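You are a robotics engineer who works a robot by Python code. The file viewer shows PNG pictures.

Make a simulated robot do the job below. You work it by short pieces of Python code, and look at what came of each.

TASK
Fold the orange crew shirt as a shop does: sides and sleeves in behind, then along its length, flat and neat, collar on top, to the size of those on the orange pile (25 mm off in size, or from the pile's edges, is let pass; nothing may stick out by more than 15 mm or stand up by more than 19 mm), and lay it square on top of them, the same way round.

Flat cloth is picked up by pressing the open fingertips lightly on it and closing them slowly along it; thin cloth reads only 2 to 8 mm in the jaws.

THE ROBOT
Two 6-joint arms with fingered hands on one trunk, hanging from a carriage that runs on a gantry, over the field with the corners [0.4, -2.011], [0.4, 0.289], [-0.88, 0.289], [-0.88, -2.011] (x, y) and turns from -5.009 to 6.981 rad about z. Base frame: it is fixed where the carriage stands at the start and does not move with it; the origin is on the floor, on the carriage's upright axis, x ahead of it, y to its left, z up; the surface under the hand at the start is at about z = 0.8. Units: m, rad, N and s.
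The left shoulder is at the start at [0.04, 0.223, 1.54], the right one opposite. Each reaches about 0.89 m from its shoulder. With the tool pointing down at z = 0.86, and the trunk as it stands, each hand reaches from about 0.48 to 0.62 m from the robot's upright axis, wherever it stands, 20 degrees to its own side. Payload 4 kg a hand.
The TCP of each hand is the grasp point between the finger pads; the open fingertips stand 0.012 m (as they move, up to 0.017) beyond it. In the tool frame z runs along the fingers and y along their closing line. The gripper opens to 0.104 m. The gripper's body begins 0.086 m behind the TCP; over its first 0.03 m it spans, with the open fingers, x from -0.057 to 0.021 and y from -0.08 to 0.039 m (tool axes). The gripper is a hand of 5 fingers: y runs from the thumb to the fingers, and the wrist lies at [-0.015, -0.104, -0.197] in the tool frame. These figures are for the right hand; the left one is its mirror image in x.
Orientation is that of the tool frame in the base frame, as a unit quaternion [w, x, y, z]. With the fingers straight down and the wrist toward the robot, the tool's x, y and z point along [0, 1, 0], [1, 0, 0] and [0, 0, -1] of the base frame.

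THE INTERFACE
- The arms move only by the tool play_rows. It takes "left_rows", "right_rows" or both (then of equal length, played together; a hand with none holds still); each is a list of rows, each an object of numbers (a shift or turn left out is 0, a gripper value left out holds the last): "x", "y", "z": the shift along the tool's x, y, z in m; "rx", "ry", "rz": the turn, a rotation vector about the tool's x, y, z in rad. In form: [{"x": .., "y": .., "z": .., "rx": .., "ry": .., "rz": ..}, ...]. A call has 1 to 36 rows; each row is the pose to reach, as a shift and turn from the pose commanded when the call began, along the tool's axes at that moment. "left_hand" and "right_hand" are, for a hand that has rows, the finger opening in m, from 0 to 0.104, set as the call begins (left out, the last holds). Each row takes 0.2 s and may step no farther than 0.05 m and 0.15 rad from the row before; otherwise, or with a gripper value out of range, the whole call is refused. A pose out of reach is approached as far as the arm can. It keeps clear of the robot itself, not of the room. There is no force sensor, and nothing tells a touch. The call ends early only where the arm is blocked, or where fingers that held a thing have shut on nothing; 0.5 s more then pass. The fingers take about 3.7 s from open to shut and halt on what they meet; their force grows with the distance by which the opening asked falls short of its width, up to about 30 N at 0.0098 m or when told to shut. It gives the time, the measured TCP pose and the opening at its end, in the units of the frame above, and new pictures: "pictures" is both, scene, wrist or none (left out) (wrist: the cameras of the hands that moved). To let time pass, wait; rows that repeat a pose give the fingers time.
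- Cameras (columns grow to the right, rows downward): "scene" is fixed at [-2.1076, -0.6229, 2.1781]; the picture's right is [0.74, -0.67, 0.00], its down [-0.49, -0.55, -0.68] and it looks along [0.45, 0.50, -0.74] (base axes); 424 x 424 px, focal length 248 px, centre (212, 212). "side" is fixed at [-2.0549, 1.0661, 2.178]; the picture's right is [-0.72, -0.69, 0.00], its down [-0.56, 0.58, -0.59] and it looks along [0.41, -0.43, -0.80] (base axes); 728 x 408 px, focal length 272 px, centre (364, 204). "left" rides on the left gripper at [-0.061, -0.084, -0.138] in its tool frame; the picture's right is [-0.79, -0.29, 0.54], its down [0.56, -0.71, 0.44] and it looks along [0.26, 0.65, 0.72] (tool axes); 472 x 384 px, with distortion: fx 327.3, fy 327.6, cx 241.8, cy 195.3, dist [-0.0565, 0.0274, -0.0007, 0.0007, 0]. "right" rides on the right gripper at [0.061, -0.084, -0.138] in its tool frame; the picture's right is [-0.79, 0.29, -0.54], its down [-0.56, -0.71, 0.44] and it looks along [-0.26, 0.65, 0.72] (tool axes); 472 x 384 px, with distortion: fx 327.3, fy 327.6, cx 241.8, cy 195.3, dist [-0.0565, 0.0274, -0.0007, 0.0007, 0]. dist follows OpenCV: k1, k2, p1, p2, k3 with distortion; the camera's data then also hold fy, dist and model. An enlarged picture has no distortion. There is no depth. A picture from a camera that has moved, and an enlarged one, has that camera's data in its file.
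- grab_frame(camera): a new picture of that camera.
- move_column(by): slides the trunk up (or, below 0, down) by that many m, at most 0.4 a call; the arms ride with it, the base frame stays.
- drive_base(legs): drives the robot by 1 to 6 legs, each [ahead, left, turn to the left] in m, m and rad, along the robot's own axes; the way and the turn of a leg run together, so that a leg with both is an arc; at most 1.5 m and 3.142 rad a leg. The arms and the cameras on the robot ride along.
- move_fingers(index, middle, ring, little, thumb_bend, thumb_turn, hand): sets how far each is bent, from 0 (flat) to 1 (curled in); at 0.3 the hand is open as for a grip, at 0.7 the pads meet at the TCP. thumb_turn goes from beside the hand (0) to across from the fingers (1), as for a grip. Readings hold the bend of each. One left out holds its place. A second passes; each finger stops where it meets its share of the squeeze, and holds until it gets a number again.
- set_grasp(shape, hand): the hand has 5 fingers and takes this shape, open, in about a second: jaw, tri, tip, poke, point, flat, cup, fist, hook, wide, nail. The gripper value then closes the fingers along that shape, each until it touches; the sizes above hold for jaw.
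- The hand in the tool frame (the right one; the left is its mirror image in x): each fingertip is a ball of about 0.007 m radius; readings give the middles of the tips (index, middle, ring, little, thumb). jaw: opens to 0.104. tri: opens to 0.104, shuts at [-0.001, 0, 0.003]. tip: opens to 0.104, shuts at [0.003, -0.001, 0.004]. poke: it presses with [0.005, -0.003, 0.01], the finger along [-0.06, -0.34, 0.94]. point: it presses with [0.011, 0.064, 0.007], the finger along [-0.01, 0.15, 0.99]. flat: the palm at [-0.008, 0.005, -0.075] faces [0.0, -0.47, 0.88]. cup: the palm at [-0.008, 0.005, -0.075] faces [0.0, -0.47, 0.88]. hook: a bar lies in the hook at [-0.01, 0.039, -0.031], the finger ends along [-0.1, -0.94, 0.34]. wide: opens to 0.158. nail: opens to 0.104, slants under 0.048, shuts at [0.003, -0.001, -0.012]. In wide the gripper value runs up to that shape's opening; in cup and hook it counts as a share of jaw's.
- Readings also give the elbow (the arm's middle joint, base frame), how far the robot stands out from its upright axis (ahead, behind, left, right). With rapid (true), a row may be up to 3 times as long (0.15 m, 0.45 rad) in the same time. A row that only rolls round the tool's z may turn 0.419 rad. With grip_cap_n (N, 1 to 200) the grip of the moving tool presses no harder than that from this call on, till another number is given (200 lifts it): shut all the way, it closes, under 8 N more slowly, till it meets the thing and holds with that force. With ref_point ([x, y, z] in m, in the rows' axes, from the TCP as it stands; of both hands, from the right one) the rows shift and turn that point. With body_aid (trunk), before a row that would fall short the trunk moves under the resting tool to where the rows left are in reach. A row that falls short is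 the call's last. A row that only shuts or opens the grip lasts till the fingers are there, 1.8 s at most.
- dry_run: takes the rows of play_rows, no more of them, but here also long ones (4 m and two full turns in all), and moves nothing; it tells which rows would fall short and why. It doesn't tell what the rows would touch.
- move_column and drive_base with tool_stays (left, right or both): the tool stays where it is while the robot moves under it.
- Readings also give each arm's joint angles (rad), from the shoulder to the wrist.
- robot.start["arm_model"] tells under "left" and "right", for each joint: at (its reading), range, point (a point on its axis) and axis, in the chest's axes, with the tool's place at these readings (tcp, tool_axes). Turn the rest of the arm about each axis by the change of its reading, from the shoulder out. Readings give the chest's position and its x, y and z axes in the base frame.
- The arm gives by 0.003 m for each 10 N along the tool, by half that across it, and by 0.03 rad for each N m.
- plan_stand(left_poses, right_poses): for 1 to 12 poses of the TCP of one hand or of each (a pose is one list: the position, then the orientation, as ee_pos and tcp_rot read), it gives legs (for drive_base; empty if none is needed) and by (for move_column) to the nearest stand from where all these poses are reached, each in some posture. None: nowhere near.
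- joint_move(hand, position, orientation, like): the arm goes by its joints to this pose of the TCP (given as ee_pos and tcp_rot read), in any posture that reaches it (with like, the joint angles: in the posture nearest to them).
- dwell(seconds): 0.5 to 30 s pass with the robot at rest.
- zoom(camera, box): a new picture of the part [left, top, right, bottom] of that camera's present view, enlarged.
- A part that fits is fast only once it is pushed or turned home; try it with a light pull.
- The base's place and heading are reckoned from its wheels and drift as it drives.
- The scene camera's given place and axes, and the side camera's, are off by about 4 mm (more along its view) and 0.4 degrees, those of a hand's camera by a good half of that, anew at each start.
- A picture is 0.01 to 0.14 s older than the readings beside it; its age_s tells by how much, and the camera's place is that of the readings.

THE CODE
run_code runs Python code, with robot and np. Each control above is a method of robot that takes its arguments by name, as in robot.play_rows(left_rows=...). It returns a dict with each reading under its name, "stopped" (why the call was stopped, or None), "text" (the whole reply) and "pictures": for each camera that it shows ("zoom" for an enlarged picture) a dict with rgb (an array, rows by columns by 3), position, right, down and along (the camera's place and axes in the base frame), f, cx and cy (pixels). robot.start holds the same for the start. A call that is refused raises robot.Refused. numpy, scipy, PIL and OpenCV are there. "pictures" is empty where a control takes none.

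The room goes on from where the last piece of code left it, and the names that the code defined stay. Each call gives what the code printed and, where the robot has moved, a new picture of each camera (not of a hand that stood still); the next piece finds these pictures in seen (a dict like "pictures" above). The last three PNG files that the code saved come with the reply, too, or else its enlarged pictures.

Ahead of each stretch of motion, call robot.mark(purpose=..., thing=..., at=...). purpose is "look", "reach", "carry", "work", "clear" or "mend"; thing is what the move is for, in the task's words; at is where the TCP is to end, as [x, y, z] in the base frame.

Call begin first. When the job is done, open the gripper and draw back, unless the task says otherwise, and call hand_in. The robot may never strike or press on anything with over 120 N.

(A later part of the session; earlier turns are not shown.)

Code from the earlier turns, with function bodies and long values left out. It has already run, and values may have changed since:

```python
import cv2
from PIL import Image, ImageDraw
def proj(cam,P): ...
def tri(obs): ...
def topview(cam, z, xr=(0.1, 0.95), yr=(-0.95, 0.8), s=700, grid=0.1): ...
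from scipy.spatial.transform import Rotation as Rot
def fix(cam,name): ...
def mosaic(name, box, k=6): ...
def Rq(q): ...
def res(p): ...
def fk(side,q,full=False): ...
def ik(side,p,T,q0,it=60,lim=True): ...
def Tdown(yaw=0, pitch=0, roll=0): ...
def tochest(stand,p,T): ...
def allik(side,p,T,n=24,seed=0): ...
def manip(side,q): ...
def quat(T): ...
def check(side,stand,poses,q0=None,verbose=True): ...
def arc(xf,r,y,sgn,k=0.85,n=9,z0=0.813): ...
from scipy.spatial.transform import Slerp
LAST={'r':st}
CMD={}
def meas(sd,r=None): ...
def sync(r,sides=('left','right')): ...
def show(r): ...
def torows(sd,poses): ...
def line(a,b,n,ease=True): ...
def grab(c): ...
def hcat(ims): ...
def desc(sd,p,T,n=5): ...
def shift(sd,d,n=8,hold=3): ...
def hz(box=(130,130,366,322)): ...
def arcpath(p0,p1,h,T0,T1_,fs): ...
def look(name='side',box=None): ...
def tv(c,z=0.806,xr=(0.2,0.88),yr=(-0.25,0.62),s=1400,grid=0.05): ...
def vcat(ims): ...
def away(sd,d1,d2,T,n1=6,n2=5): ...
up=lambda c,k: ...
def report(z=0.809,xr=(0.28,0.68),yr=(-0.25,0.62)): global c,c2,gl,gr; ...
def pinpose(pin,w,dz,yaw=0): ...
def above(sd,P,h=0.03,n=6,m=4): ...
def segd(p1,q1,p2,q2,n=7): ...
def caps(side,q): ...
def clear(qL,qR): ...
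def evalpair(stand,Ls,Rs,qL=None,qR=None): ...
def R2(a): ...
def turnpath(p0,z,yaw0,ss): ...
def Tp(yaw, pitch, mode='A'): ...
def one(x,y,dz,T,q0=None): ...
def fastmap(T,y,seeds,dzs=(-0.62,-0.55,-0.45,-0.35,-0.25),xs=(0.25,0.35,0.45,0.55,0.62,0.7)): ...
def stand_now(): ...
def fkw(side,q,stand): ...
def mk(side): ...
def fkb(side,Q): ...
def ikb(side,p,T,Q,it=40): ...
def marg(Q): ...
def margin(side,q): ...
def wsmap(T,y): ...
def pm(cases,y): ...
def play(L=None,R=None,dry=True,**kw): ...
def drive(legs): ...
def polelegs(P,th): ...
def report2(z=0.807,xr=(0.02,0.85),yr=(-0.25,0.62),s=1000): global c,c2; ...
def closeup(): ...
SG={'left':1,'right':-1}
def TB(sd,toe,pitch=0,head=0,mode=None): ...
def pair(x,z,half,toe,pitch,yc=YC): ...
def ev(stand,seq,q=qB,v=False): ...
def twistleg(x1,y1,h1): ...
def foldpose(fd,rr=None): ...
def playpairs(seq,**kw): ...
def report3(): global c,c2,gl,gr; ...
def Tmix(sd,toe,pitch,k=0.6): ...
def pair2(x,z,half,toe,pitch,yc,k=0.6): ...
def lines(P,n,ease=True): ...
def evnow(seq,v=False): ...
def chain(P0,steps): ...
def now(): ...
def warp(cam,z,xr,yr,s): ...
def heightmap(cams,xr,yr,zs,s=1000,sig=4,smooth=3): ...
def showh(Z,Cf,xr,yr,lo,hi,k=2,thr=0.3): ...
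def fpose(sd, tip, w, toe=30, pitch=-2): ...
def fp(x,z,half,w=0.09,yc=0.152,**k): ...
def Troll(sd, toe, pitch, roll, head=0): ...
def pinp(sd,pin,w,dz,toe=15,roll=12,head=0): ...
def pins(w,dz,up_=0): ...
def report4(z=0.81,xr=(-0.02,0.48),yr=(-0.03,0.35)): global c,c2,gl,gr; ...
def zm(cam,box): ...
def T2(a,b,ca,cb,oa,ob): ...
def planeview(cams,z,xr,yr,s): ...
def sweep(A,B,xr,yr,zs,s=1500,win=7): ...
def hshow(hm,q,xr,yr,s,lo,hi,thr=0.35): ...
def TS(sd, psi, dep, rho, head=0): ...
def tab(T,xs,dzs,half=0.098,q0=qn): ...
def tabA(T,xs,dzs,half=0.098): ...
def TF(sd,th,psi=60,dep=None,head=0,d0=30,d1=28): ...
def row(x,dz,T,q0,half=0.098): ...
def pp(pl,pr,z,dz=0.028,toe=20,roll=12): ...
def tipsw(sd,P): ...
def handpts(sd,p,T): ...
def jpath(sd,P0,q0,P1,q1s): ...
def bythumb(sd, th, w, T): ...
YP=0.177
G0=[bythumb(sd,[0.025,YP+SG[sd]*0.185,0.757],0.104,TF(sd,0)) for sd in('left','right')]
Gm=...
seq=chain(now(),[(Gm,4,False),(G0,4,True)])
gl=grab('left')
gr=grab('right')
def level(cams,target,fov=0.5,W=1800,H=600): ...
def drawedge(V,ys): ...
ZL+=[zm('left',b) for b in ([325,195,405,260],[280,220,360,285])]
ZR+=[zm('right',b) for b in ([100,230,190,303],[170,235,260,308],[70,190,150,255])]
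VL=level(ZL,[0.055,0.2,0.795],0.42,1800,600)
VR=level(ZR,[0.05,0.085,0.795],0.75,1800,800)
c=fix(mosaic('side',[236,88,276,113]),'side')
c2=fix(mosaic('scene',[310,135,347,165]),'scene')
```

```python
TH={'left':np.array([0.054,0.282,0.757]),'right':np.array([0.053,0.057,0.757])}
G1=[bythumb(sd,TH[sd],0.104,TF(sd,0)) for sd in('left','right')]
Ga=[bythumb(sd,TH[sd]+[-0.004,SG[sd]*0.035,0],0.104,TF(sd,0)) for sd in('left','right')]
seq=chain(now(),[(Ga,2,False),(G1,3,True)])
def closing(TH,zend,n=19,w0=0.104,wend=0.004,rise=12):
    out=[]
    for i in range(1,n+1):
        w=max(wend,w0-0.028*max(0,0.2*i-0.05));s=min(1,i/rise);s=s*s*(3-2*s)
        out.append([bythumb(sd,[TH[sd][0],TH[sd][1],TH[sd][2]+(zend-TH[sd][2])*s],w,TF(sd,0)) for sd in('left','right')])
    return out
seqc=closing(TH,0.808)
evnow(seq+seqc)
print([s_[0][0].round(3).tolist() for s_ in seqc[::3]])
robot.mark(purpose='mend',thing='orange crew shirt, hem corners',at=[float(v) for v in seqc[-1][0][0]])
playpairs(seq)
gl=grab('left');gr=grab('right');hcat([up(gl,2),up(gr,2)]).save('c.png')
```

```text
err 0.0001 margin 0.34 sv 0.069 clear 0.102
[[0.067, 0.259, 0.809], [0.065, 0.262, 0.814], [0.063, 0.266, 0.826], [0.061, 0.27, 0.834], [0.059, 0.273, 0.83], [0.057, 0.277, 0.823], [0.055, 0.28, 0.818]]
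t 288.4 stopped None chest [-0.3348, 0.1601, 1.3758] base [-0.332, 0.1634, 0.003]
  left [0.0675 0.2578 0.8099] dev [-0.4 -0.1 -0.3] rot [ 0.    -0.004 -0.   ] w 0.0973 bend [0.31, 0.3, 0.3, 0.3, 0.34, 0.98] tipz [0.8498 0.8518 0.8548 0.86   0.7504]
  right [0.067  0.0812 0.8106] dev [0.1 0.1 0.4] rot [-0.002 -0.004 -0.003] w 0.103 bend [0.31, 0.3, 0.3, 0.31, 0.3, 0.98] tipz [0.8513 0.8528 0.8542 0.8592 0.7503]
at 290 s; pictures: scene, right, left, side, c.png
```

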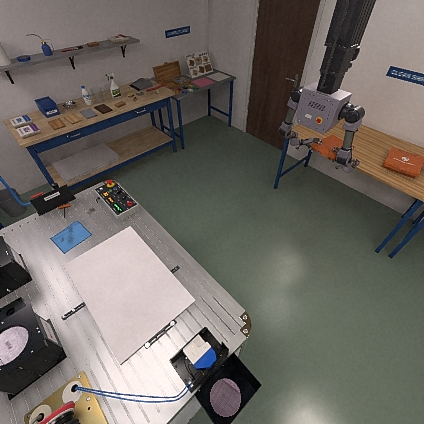

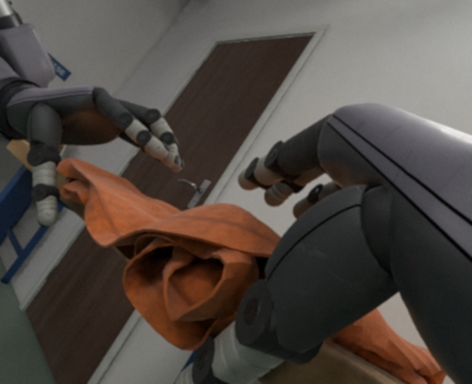

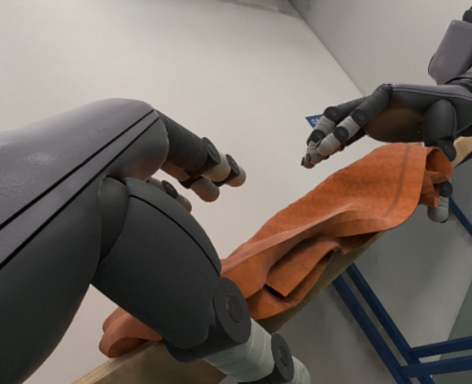

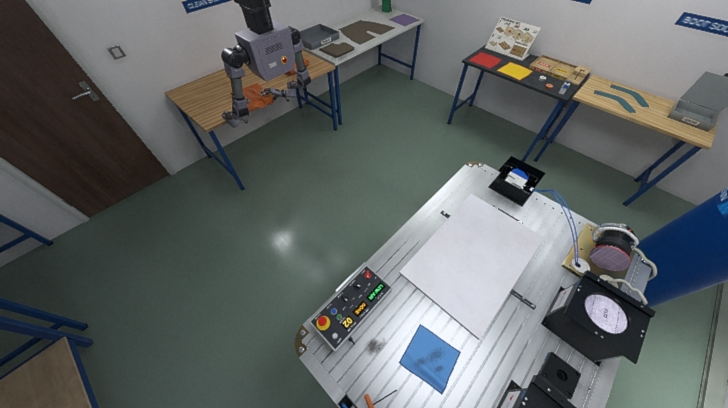

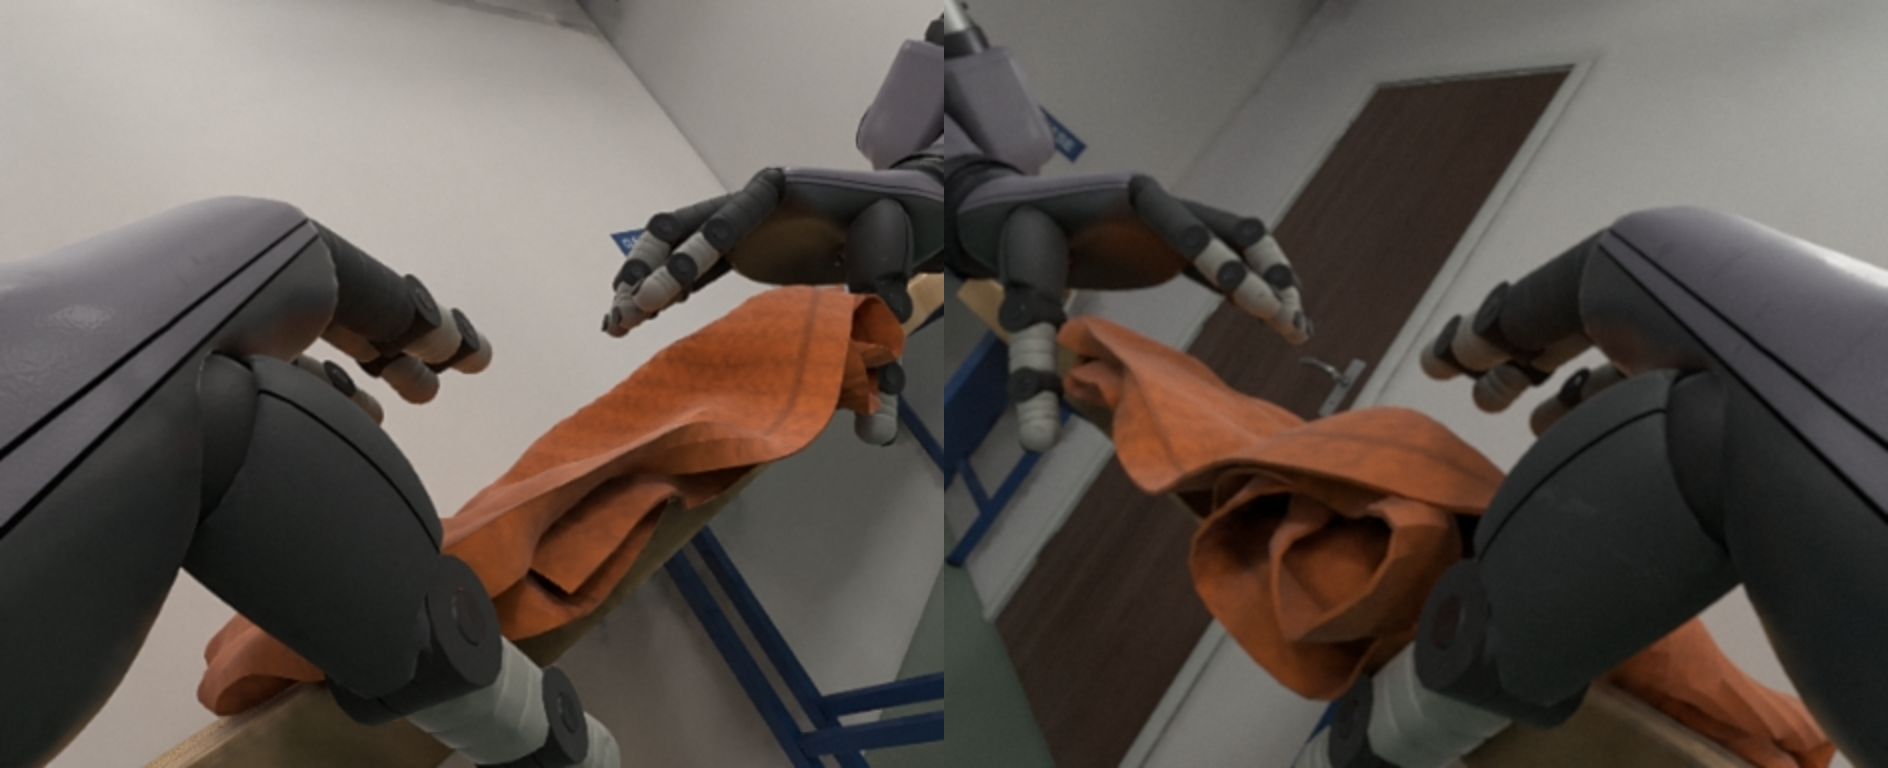

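```python
TH['right'][1]=0.054
seqc=closing(TH,0.808)
playpairs(seqc,lh=0.0,rh=0.0,grip_cap_n=8)
def hp(x,z,th,yl,yr,head=0):return [(np.array([x,yl,z]),TF('left',th,head=head)),(np.array([x,yr,z]),TF('right',th,head=head))]
yl,yr=CMD['left'][0][1],CMD['right'][0][1];print(yl,yr)
seq=chain(now(),[(hp(0.075,0.87,15,yl-0.002,yr-0.002),4,False),(hp(0.12,0.95,38,yl-0.008,yr-0.008),4,False),(hp(0.19,1.04,62,yl-0.016,yr-0.016),5,False)])
evnow(seq)
robot.mark(purpose='mend',thing='orange crew shirt, hem half',at=[float(v) for v in seq[-1][0][0]])
playpairs(seq)
report4(xr=(-0.04,0.46));hcat([up(gl,2),up(gr,2)]).save('c.png')
```

```text
t 296.6 stopped None chest [-0.3347, 0.1601, 1.3758] base [-0.332, 0.1634, 0.003]
  left [0.0553 0.2787 0.818 ] dev [-0.1 -0.8  0.1] rot [ 0.001 -0.006  0.001] w 0.0334 bend [0.33, 0.72, 0.72, 0.34, 0.62, 1.0] tipz [0.8536 0.8094 0.8109 0.8631 0.7942]
  right [0.055  0.0564 0.8186] dev [ 0.6 -0.1  0.7] rot [-0.001 -0.005 -0.002] w 0.0269 bend [0.32, 0.7, 0.72, 0.71, 0.65, 1.0] tipz [0.8568 0.8108 0.8115 0.8225 0.7944]
0.2795448729810778 0.05645512701892219
err 0.0000 margin 0.35 sv 0.083 clear 0.148
t 300.4 stopped None chest [-0.3349, 0.16, 1.3757] base [-0.332, 0.1634, 0.003]
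  left [0.1893 0.2635 1.0409] dev [-0.7 -0.   0.9] rot [-0.    -0.    -0.002] w 0.0223 bend [0.37, 0.7, 0.59, 0.42, 0.75, 1.0] tipz [1.0543 1.0243 1.0201 1.0168 1.0336]
  right [0.1895 0.0396 1.0403] dev [-0.5 -0.9  0.3] rot [-0.    -0.002 -0.004] w 0.026 bend [0.36, 0.69, 0.59, 0.59, 0.68, 1.0] tipz [1.0545 1.024  1.0196 1.0111 1.0285]
at 302 s; pictures: scene, right, left, side, a.png, b.png, c.png
```

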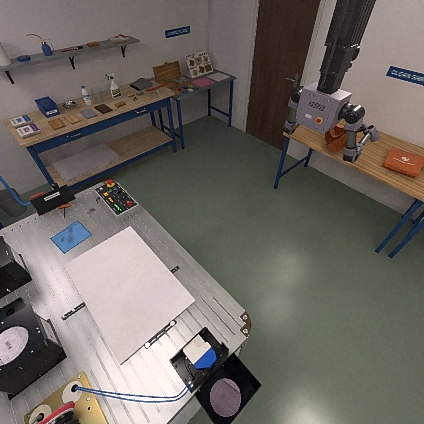

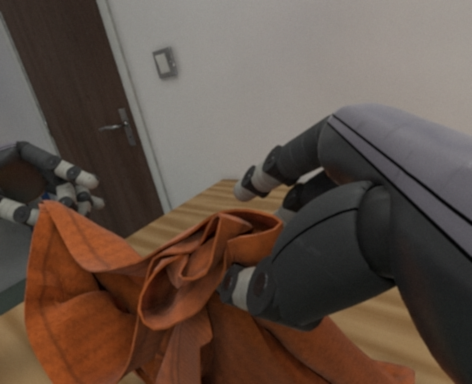

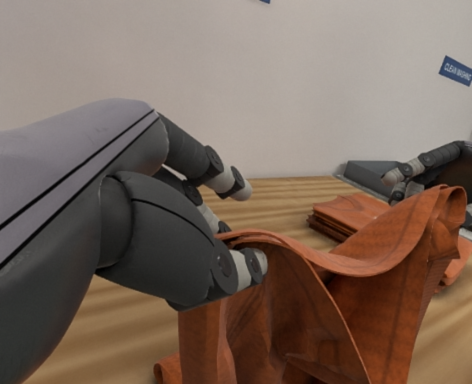

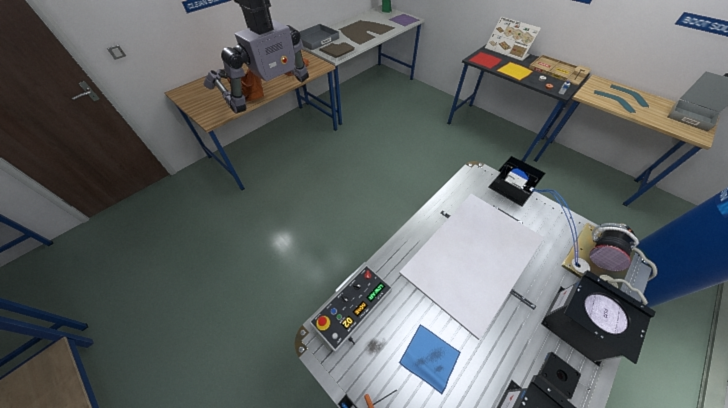

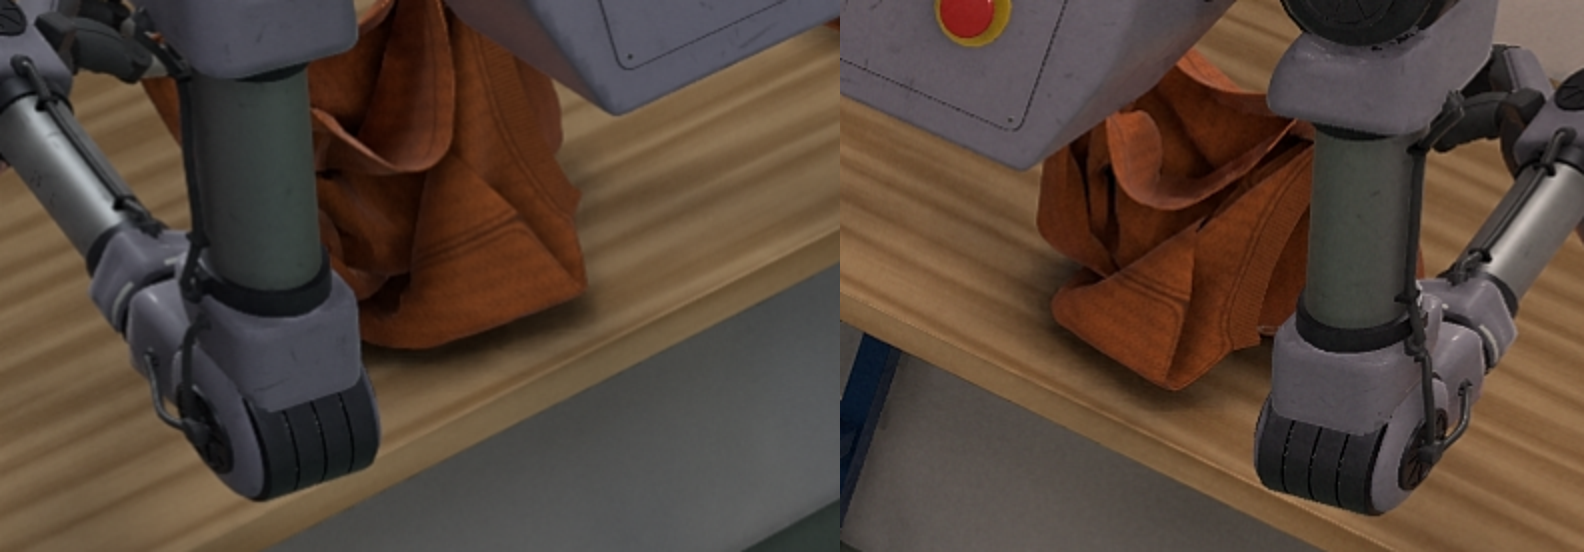

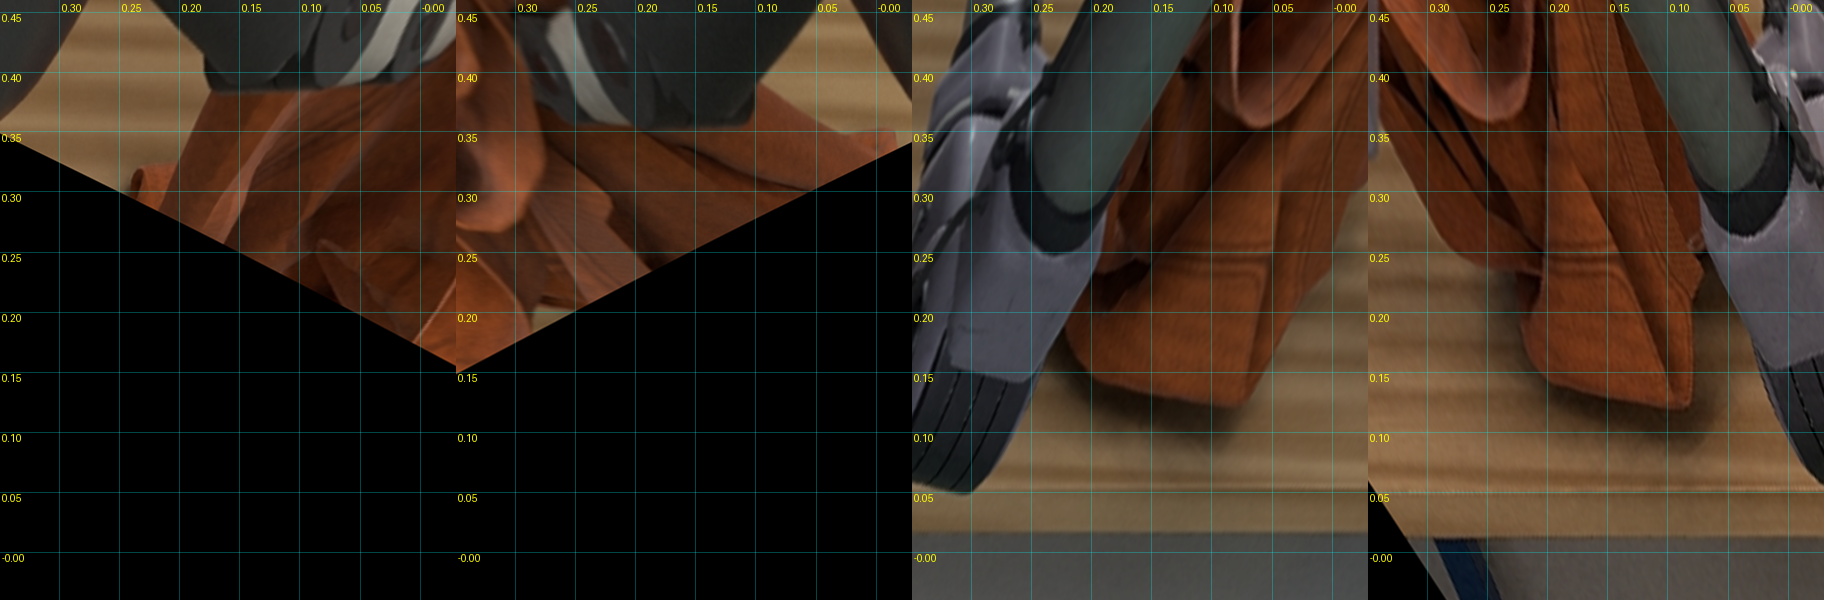

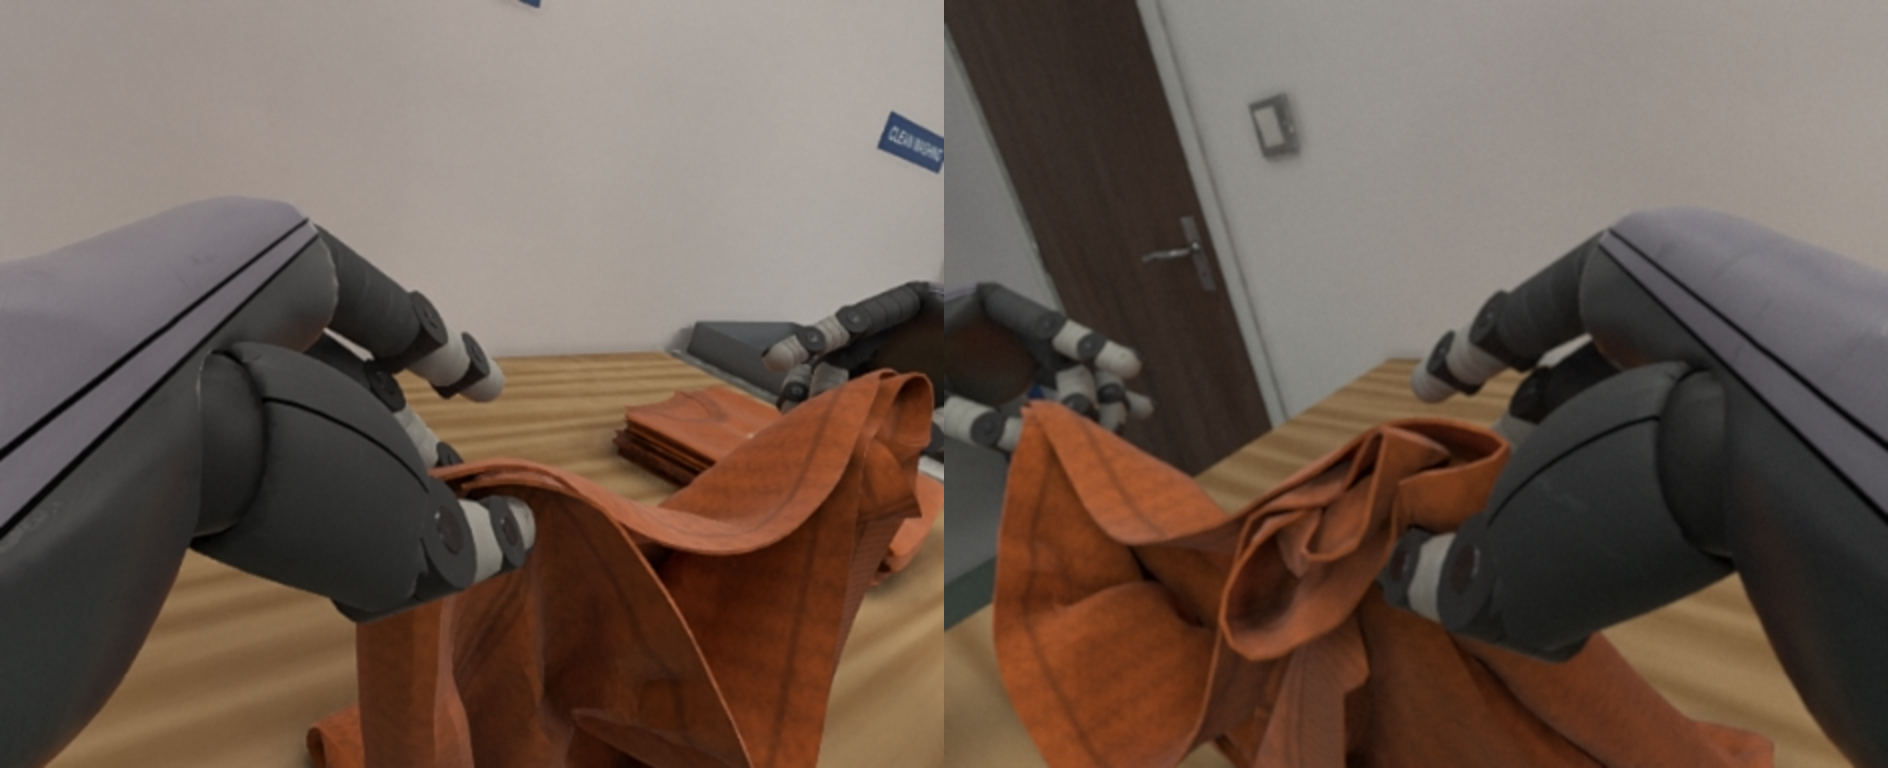

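```python
c=fix(mosaic('side',[228,62,285,112]),'side');c2=fix(mosaic('scene',[312,112,372,162]),'scene')
hcat([up(c,3),up(c2,3)]).save('a.png')
ZL=[gl]+[zm('left',b) for b in ([170,220,330,350],[300,170,472,310],[250,270,400,384],[140,290,260,384],[350,270,472,384])]
ZR=[gr]+[zm('right',b) for b in ([120,195,290,333],[15,195,160,313],[100,290,220,384],[200,290,330,384],[10,290,130,384])]
VL=level(ZL,[0.2,0.12,0.95],1.0,900,800);VR=level(ZR,[0.2,0.15,0.95],1.0,900,800)
hcat([Image.fromarray(VL['rgb']),Image.fromarray(VR['rgb'])]).save('b.png')
print(LAST['r']['text'])
```

```text
t: 300.4
left_ee_pos: [0.1893, 0.2635, 1.0409]
left_tcp_rot: [0.404, 0.735, 0.48, -0.256]
left_gripper_width: 0.0223
left_shape: jaw
left_bend: [0.37, 0.7, 0.59, 0.42, 0.75, 1.0]
left_fingertips: [[-0.0098, 0.0457, 0.0056], [0.0102, 0.004, 0.0058], [0.0278, 0.0206, -0.0005], [0.0517, 0.0431, -0.0136], [-0.0023, -0.0027, 0.002]]
left_joint angles: [0.136, 0.162, 0.0, 1.881, 1.208, -1.105, -0.017]
left_elbow: [-0.219, 0.438, 1.043]
right_ee_pos: [0.1895, 0.0396, 1.0403]
right_tcp_rot: [-0.254, 0.482, 0.734, 0.405]
right_gripper_width: 0.026
right_shape: jaw
right_bend: [0.36, 0.69, 0.59, 0.59, 0.68, 1.0]
right_fingertips: [[0.0095, 0.0497, 0.0063], [-0.0098, 0.0053, 0.0067], [-0.0281, 0.0223, 0.0001], [-0.048, 0.0233, -0.0116], [-0.0006, -0.0091, 0.0021]]
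right_joint angles: [0.133, 0.22, 0.0, 1.873, 1.264, -1.08, -0.023]
right_elbow: [-0.22, -0.138, 1.047]
left joints allow a turn about the tool's z of: [1.745, -1.222]
right joints allow a turn about the tool's z of: [1.571, -1.745]
trunk travel left (down, up): [-0.549, 0.251]
robot x, y, heading: [-0.332, 0.1634, 0.003]
stands out: [0.59, 0.09, 0.36, 0.37]
chest position: [-0.3349, 0.16, 1.3757]
chest axes: [[1.0, -0.0001, -0.0002], [0.0001, 1.0, 0.0], [0.0002, 0.0, 1.0]]
at 302 s; pictures: b.png
```

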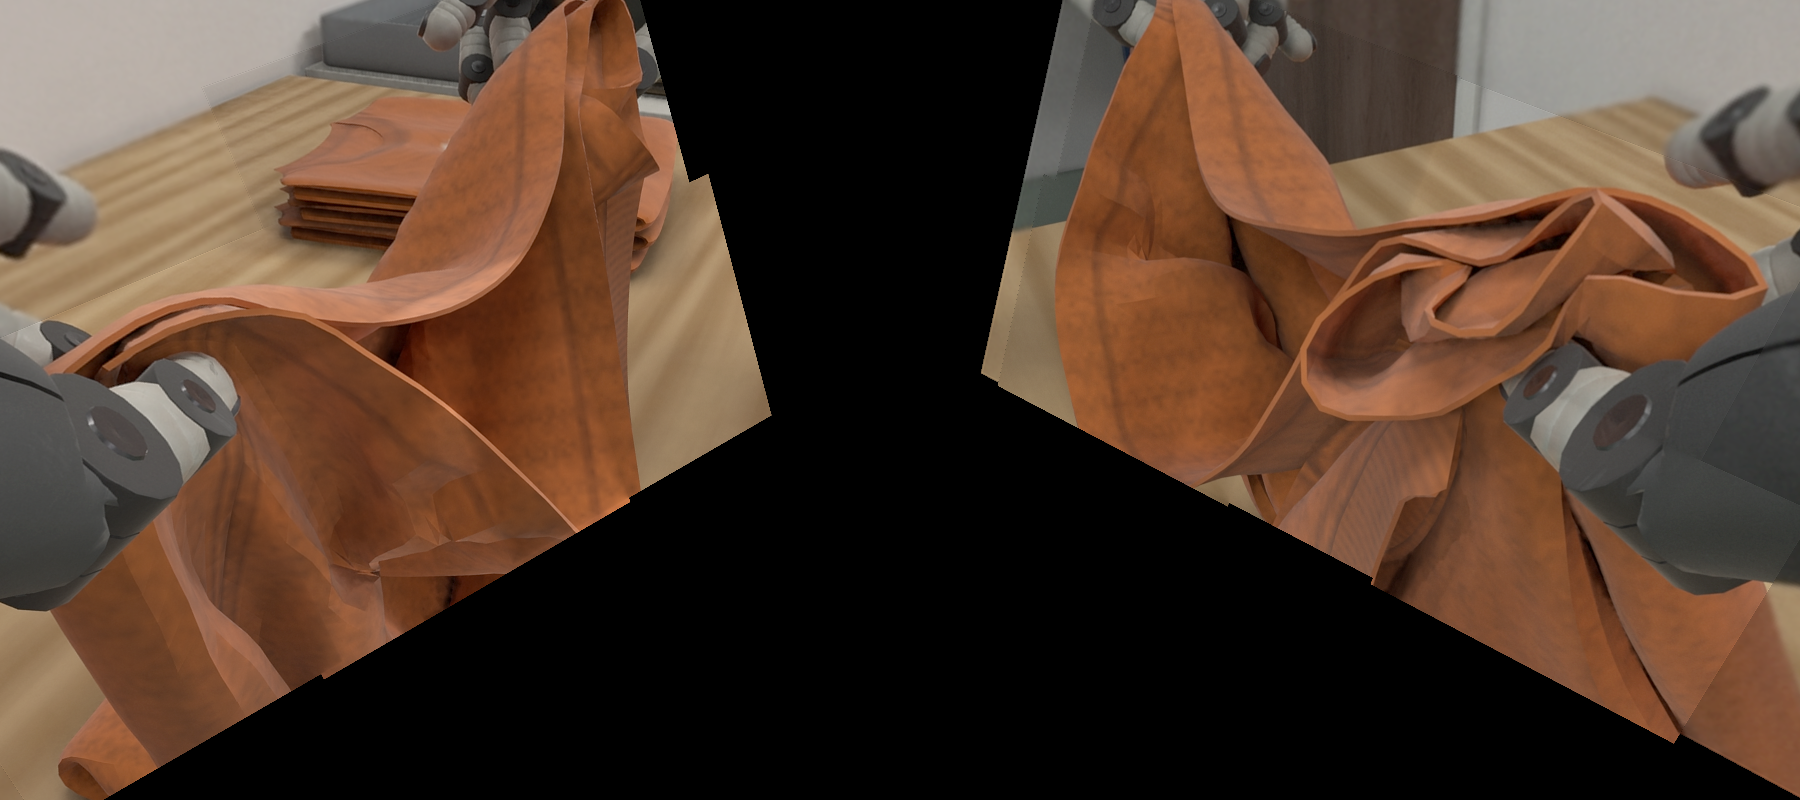

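View a.png

```text
The path a.png is not an absolute path, it should start with `/`. Maybe you meant /a.png?
```

```python
hcat([up(c,3),up(c2,3)]).resize((1900,int(1900*900/(1026+1080))),Image.LANCZOS).save('d.png')
import os;print(os.getcwd())
```

```text
/workdir/runs/start0
at 302 s; pictures: d.png
```

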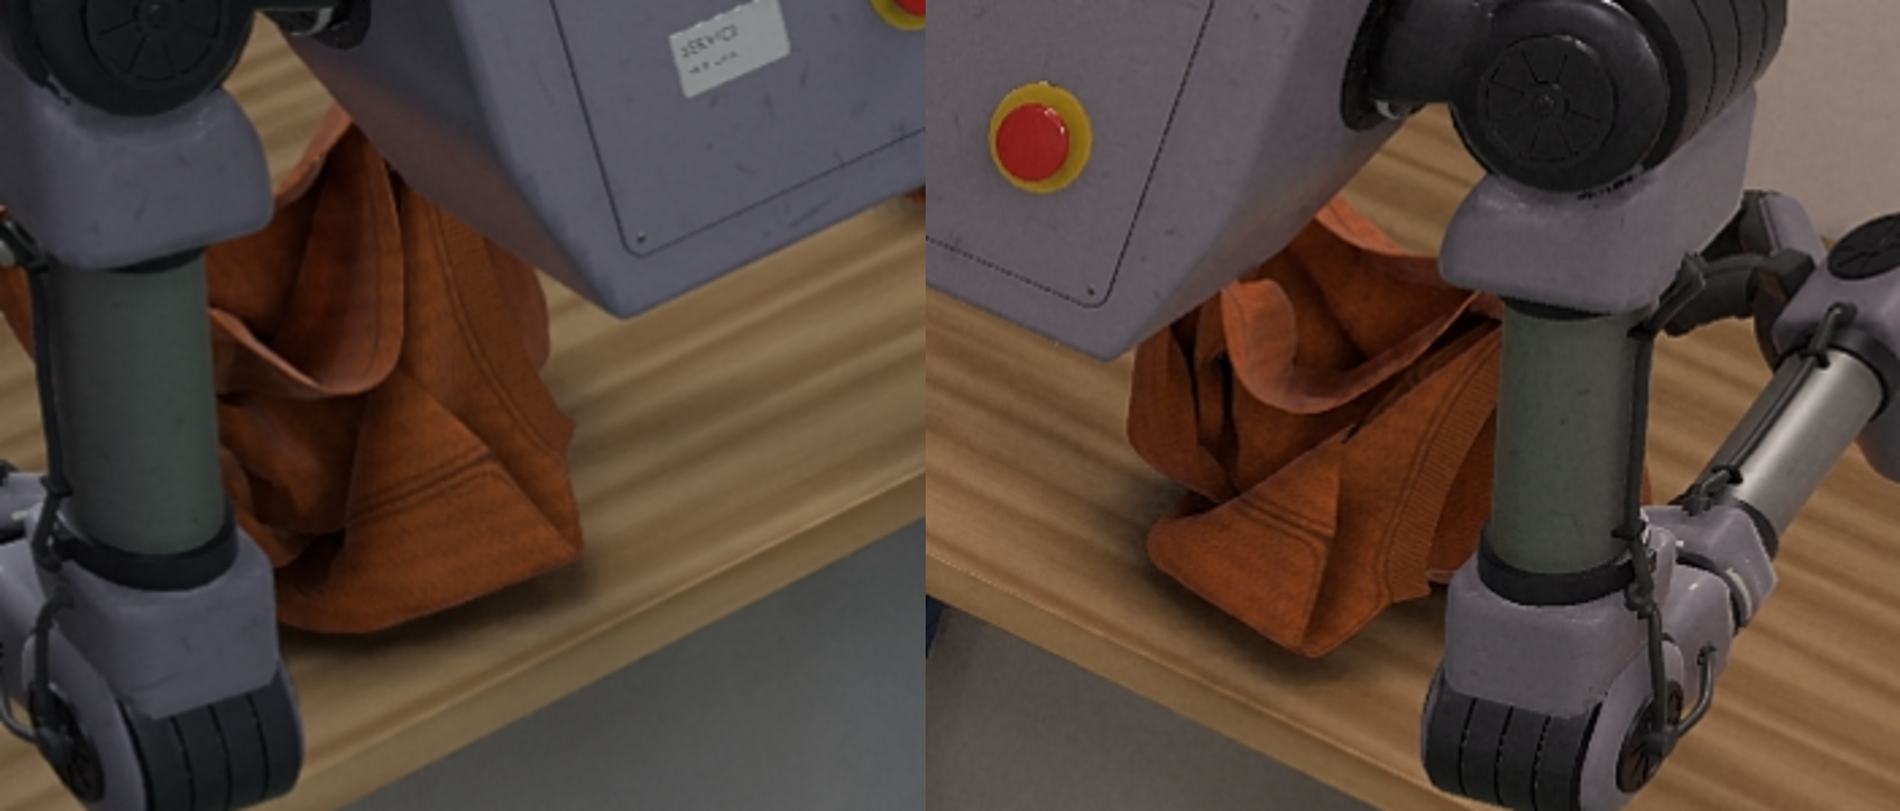

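```python
def HP(pl,tl,pr,tr,hl=0,hr=0):return [(np.array(pl,float),TF('left',tl,head=hl)),(np.array(pr,float),TF('right',tr,head=hr))]
W1=HP([0.14,0.24,1.035],55,[0.115,0.02,1.035],55);W2=HP([0.14,0.14,1.0],50,[0.08,-0.07,0.94],28);W3=HP([0.14,0.03,0.96],45,[0.052,-0.148,0.822],0)
seq=chain(now(),[(W1,4,True),(W2,5,False),(W3,6,False)])
qL,qR=LAST['r']['left_joint angles'],LAST['r']['right_joint angles']
for st in [(-0.255,0.03,0,1.3757),(-0.30,0.02,0,1.3757),(-0.255,0.0,0,1.3757)]:
    e,oL,oR=evalpair(st,[s_[0] for s_ in [now()]+seq],[s_[1] for s_ in [now()]+seq],qL,qR);print(st,np.round(e,3),[round(o[1],2) for o in oL[::3]],[round(o[1],2) for o in oR[::3]])
print([round(np.linalg.norm(s_[0][0]-s_[1][0]),3) for s_ in seq])
```

```text
(-0.255, 0.03, 0, 1.3757) [ 0.    -0.134  0.055  0.147] [np.float64(0.54), np.float64(0.44), np.float64(0.38), np.float64(0.38), np.float64(0.23), np.float64(0.01)] [np.float64(-0.13), np.float64(-0.09), np.float64(0.19), np.float64(0.48), np.float64(0.58), np.float64(0.53)]
(-0.3, 0.02, 0, 1.3757) [ 0.    -0.121  0.075  0.147] [np.float64(0.69), np.float64(0.57), np.float64(0.51), np.float64(0.49), np.float64(0.26), np.float64(0.07)] [np.float64(-0.12), np.float64(-0.1), np.float64(0.14), np.float64(0.42), np.float64(0.52), np.float64(0.54)]
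(-0.255, 0.0, 0, 1.3757) [ 0.023 -0.217  0.053  0.147] [np.float64(0.62), np.float64(0.51), np.float64(0.43), np.float64(0.41), np.float64(0.37), np.float64(0.14)] [np.float64(-0.21), np.float64(-0.22), np.float64(0.03), np.float64(0.35), np.float64(0.49), np.float64(0.52)]
[np.float64(0.223), np.float64(0.222), np.float64(0.222), np.float64(0.221), np.float64(0.221), np.float64(0.221), np.float64(0.222), np.float64(0.224), np.float64(0.226), np.float64(0.227), np.float64(0.228), np.float64(0.23), np.float64(0.233), np.float64(0.237), np.float64(0.242)]
at 302 s; pictures: none, as the robot has not moved
```

```python
W1=HP([0.14,0.25,1.035],55,[0.115,0.03,1.035],55);W2=HP([0.13,0.175,0.985],42,[0.075,-0.045,0.925],25)
seq=chain(now(),[(W1,4,True),(W2,6,True)]);evnow(seq)
robot.mark(purpose='mend',thing='orange crew shirt, shoulder half',at=[float(v) for v in W2[1][0]])
playpairs(seq)
def rep5(z=0.81,xr=(-0.04,0.5),yr=(-0.22,0.38),bs=[222,70,290,118],bc=[308,120,380,175],k=2,s=750):
    global gl,gr,c,c2
    gl=grab('left');gr=grab('right');c=fix(mosaic('side',bs),'side');c2=fix(mosaic('scene',bc),'scene')
    hcat([up(c,k),up(c2,k)]).save('a.png');hcat([topview(g,z,xr,yr,s,0.05) for g in(gl,gr,c,c2)]).save('b.png');hcat([up(gl,2),up(gr,2)]).save('c.png')
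rep5()
```

```text
err 0.0001 margin 0.09 sv 0.084 clear 0.149
t 304.4 stopped None chest [-0.3348, 0.1601, 1.3758] base [-0.332, 0.1634, 0.003]
  left [0.1293 0.1748 0.9851] dev [-0.7 -0.2  0.1] rot [-0.001 -0.001  0.002] w 0.0223 bend [0.36, 0.7, 0.59, 0.42, 0.75, 1.0] tipz [1.0069 0.971  0.9739 0.9804 0.9767]
  right [ 0.0746 -0.0454  0.9253] dev [-0.4 -0.4  0.3] rot [ 0.003 -0.    -0.001] w 0.026 bend [0.36, 0.69, 0.59, 0.59, 0.68, 1.0] tipz [0.9534 0.9144 0.9238 0.9242 0.9112]
at 306 s; pictures: scene, right, left, side, a.png, b.png, c.png
```

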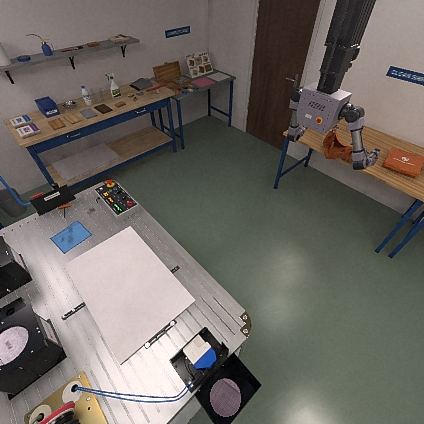

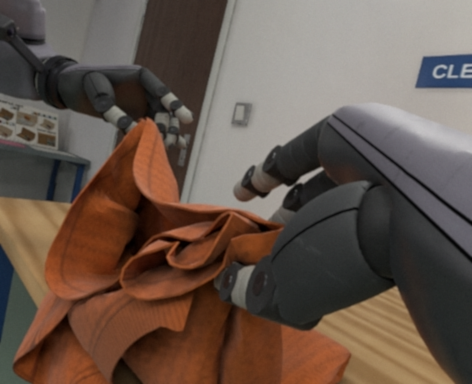

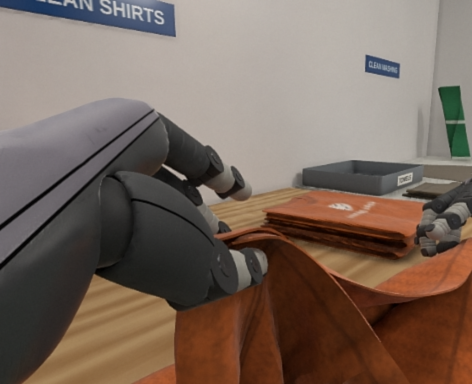

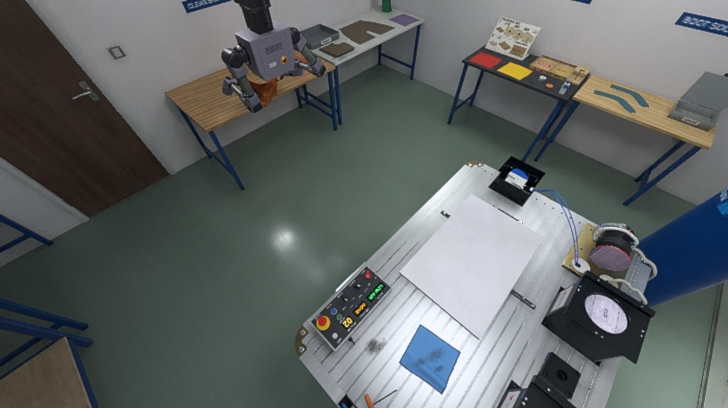

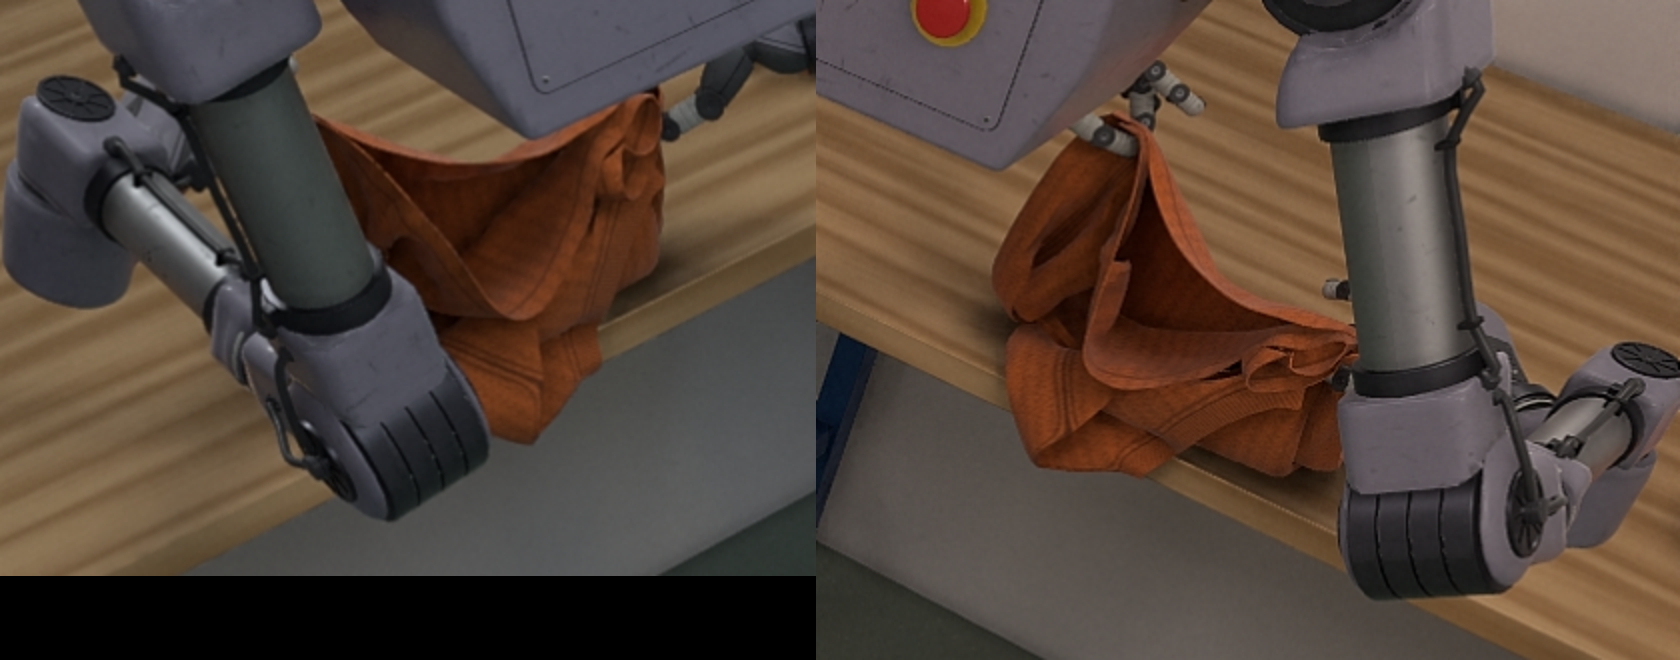

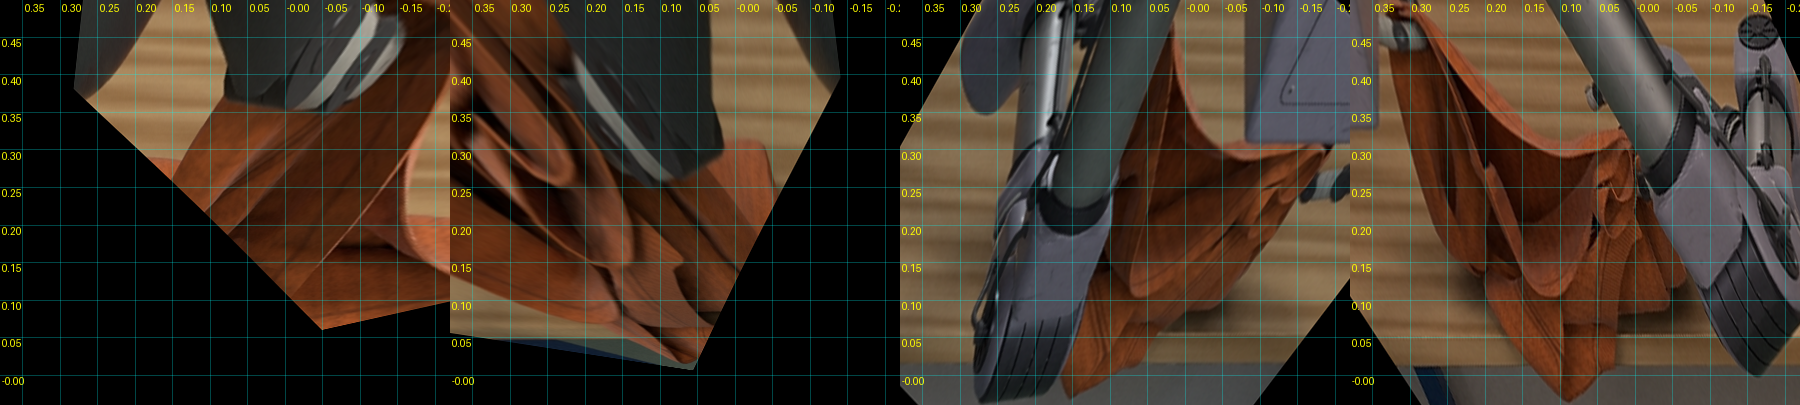

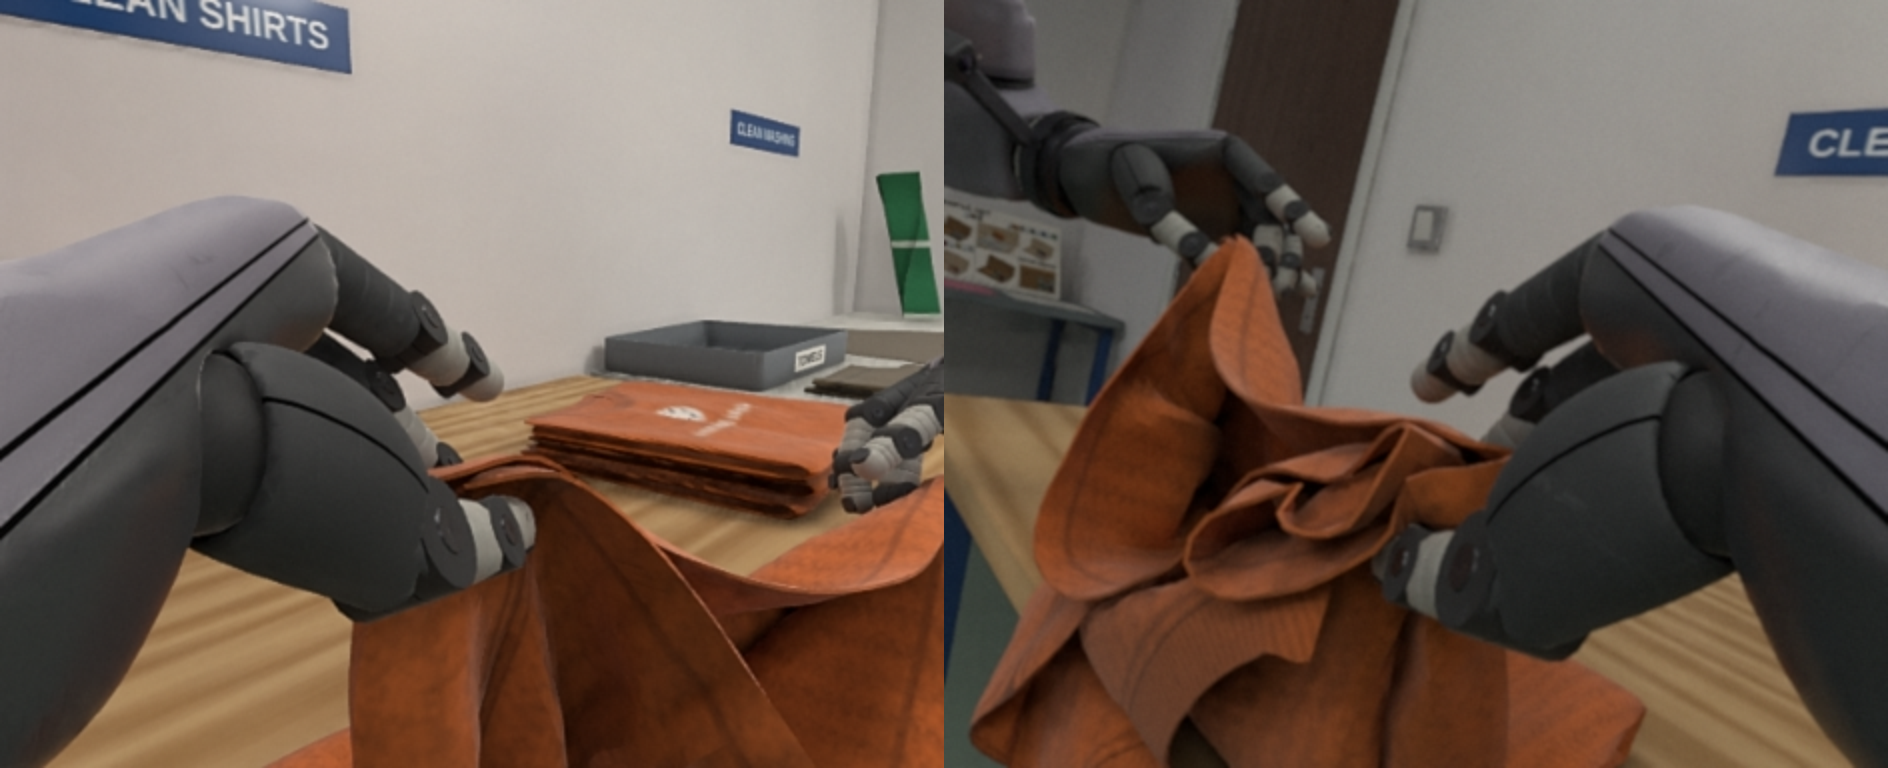

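```python
robot.mark(purpose='mend',thing='orange crew shirt, shoulder half',at=[0.045,-0.125,0.822])
drive([[0.04,-0.075,0]])
W3=HP([0.135,0.085,0.95],40,[0.045,-0.125,0.822],0)
seq=chain(now(),[(W3,6,True)]);evnow(seq);print([round(np.linalg.norm(s_[0][0]-s_[1][0]),3) for s_ in seq])
playpairs(seq)
rep5()
```

```text
t 307.5 stopped None chest [-0.2952, 0.086, 1.3758] base [-0.2916, 0.0859, 0.002]
  left [0.1689 0.1009 0.9851] dev [-0.7  0.   0.1] rot [-0.001 -0.001  0.002] w 0.0223 bend [0.36, 0.7, 0.59, 0.42, 0.75, 1.0] tipz [1.0069 0.971  0.9739 0.9804 0.9767]
  right [ 0.1143 -0.1197  0.9252] dev [-0.3 -0.6  0.2] rot [0.002 0.002 0.   ] w 0.026 bend [0.36, 0.69, 0.59, 0.59, 0.68, 1.0] tipz [0.9531 0.9143 0.9236 0.924  0.912 ]
err 0.0001 margin 0.04 sv 0.078 clear 0.159
[np.float64(0.237), np.float64(0.24), np.float64(0.246), np.float64(0.252), np.float64(0.258), np.float64(0.262)]
t 310.7 stopped None chest [-0.295, 0.0854, 1.3758] base [-0.2914, 0.0856, 0.002]
  left [0.1341 0.0846 0.9501] dev [-0.9 -0.4  0.1] rot [-0.001 -0.005  0.002] w 0.0223 bend [0.36, 0.7, 0.59, 0.42, 0.75, 1.0] tipz [0.9726 0.9363 0.94   0.9477 0.9416]
  right [ 0.044  -0.1259  0.8225] dev [-1.  -0.9  0.5] rot [ 0.004  0.003 -0.005] w 0.0262 bend [0.36, 0.69, 0.59, 0.59, 0.68, 1.0] tipz [0.8555 0.8162 0.8347 0.8413 0.8081]
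at 311 s; pictures: scene, right, left, side, a.png, b.png, c.png
```

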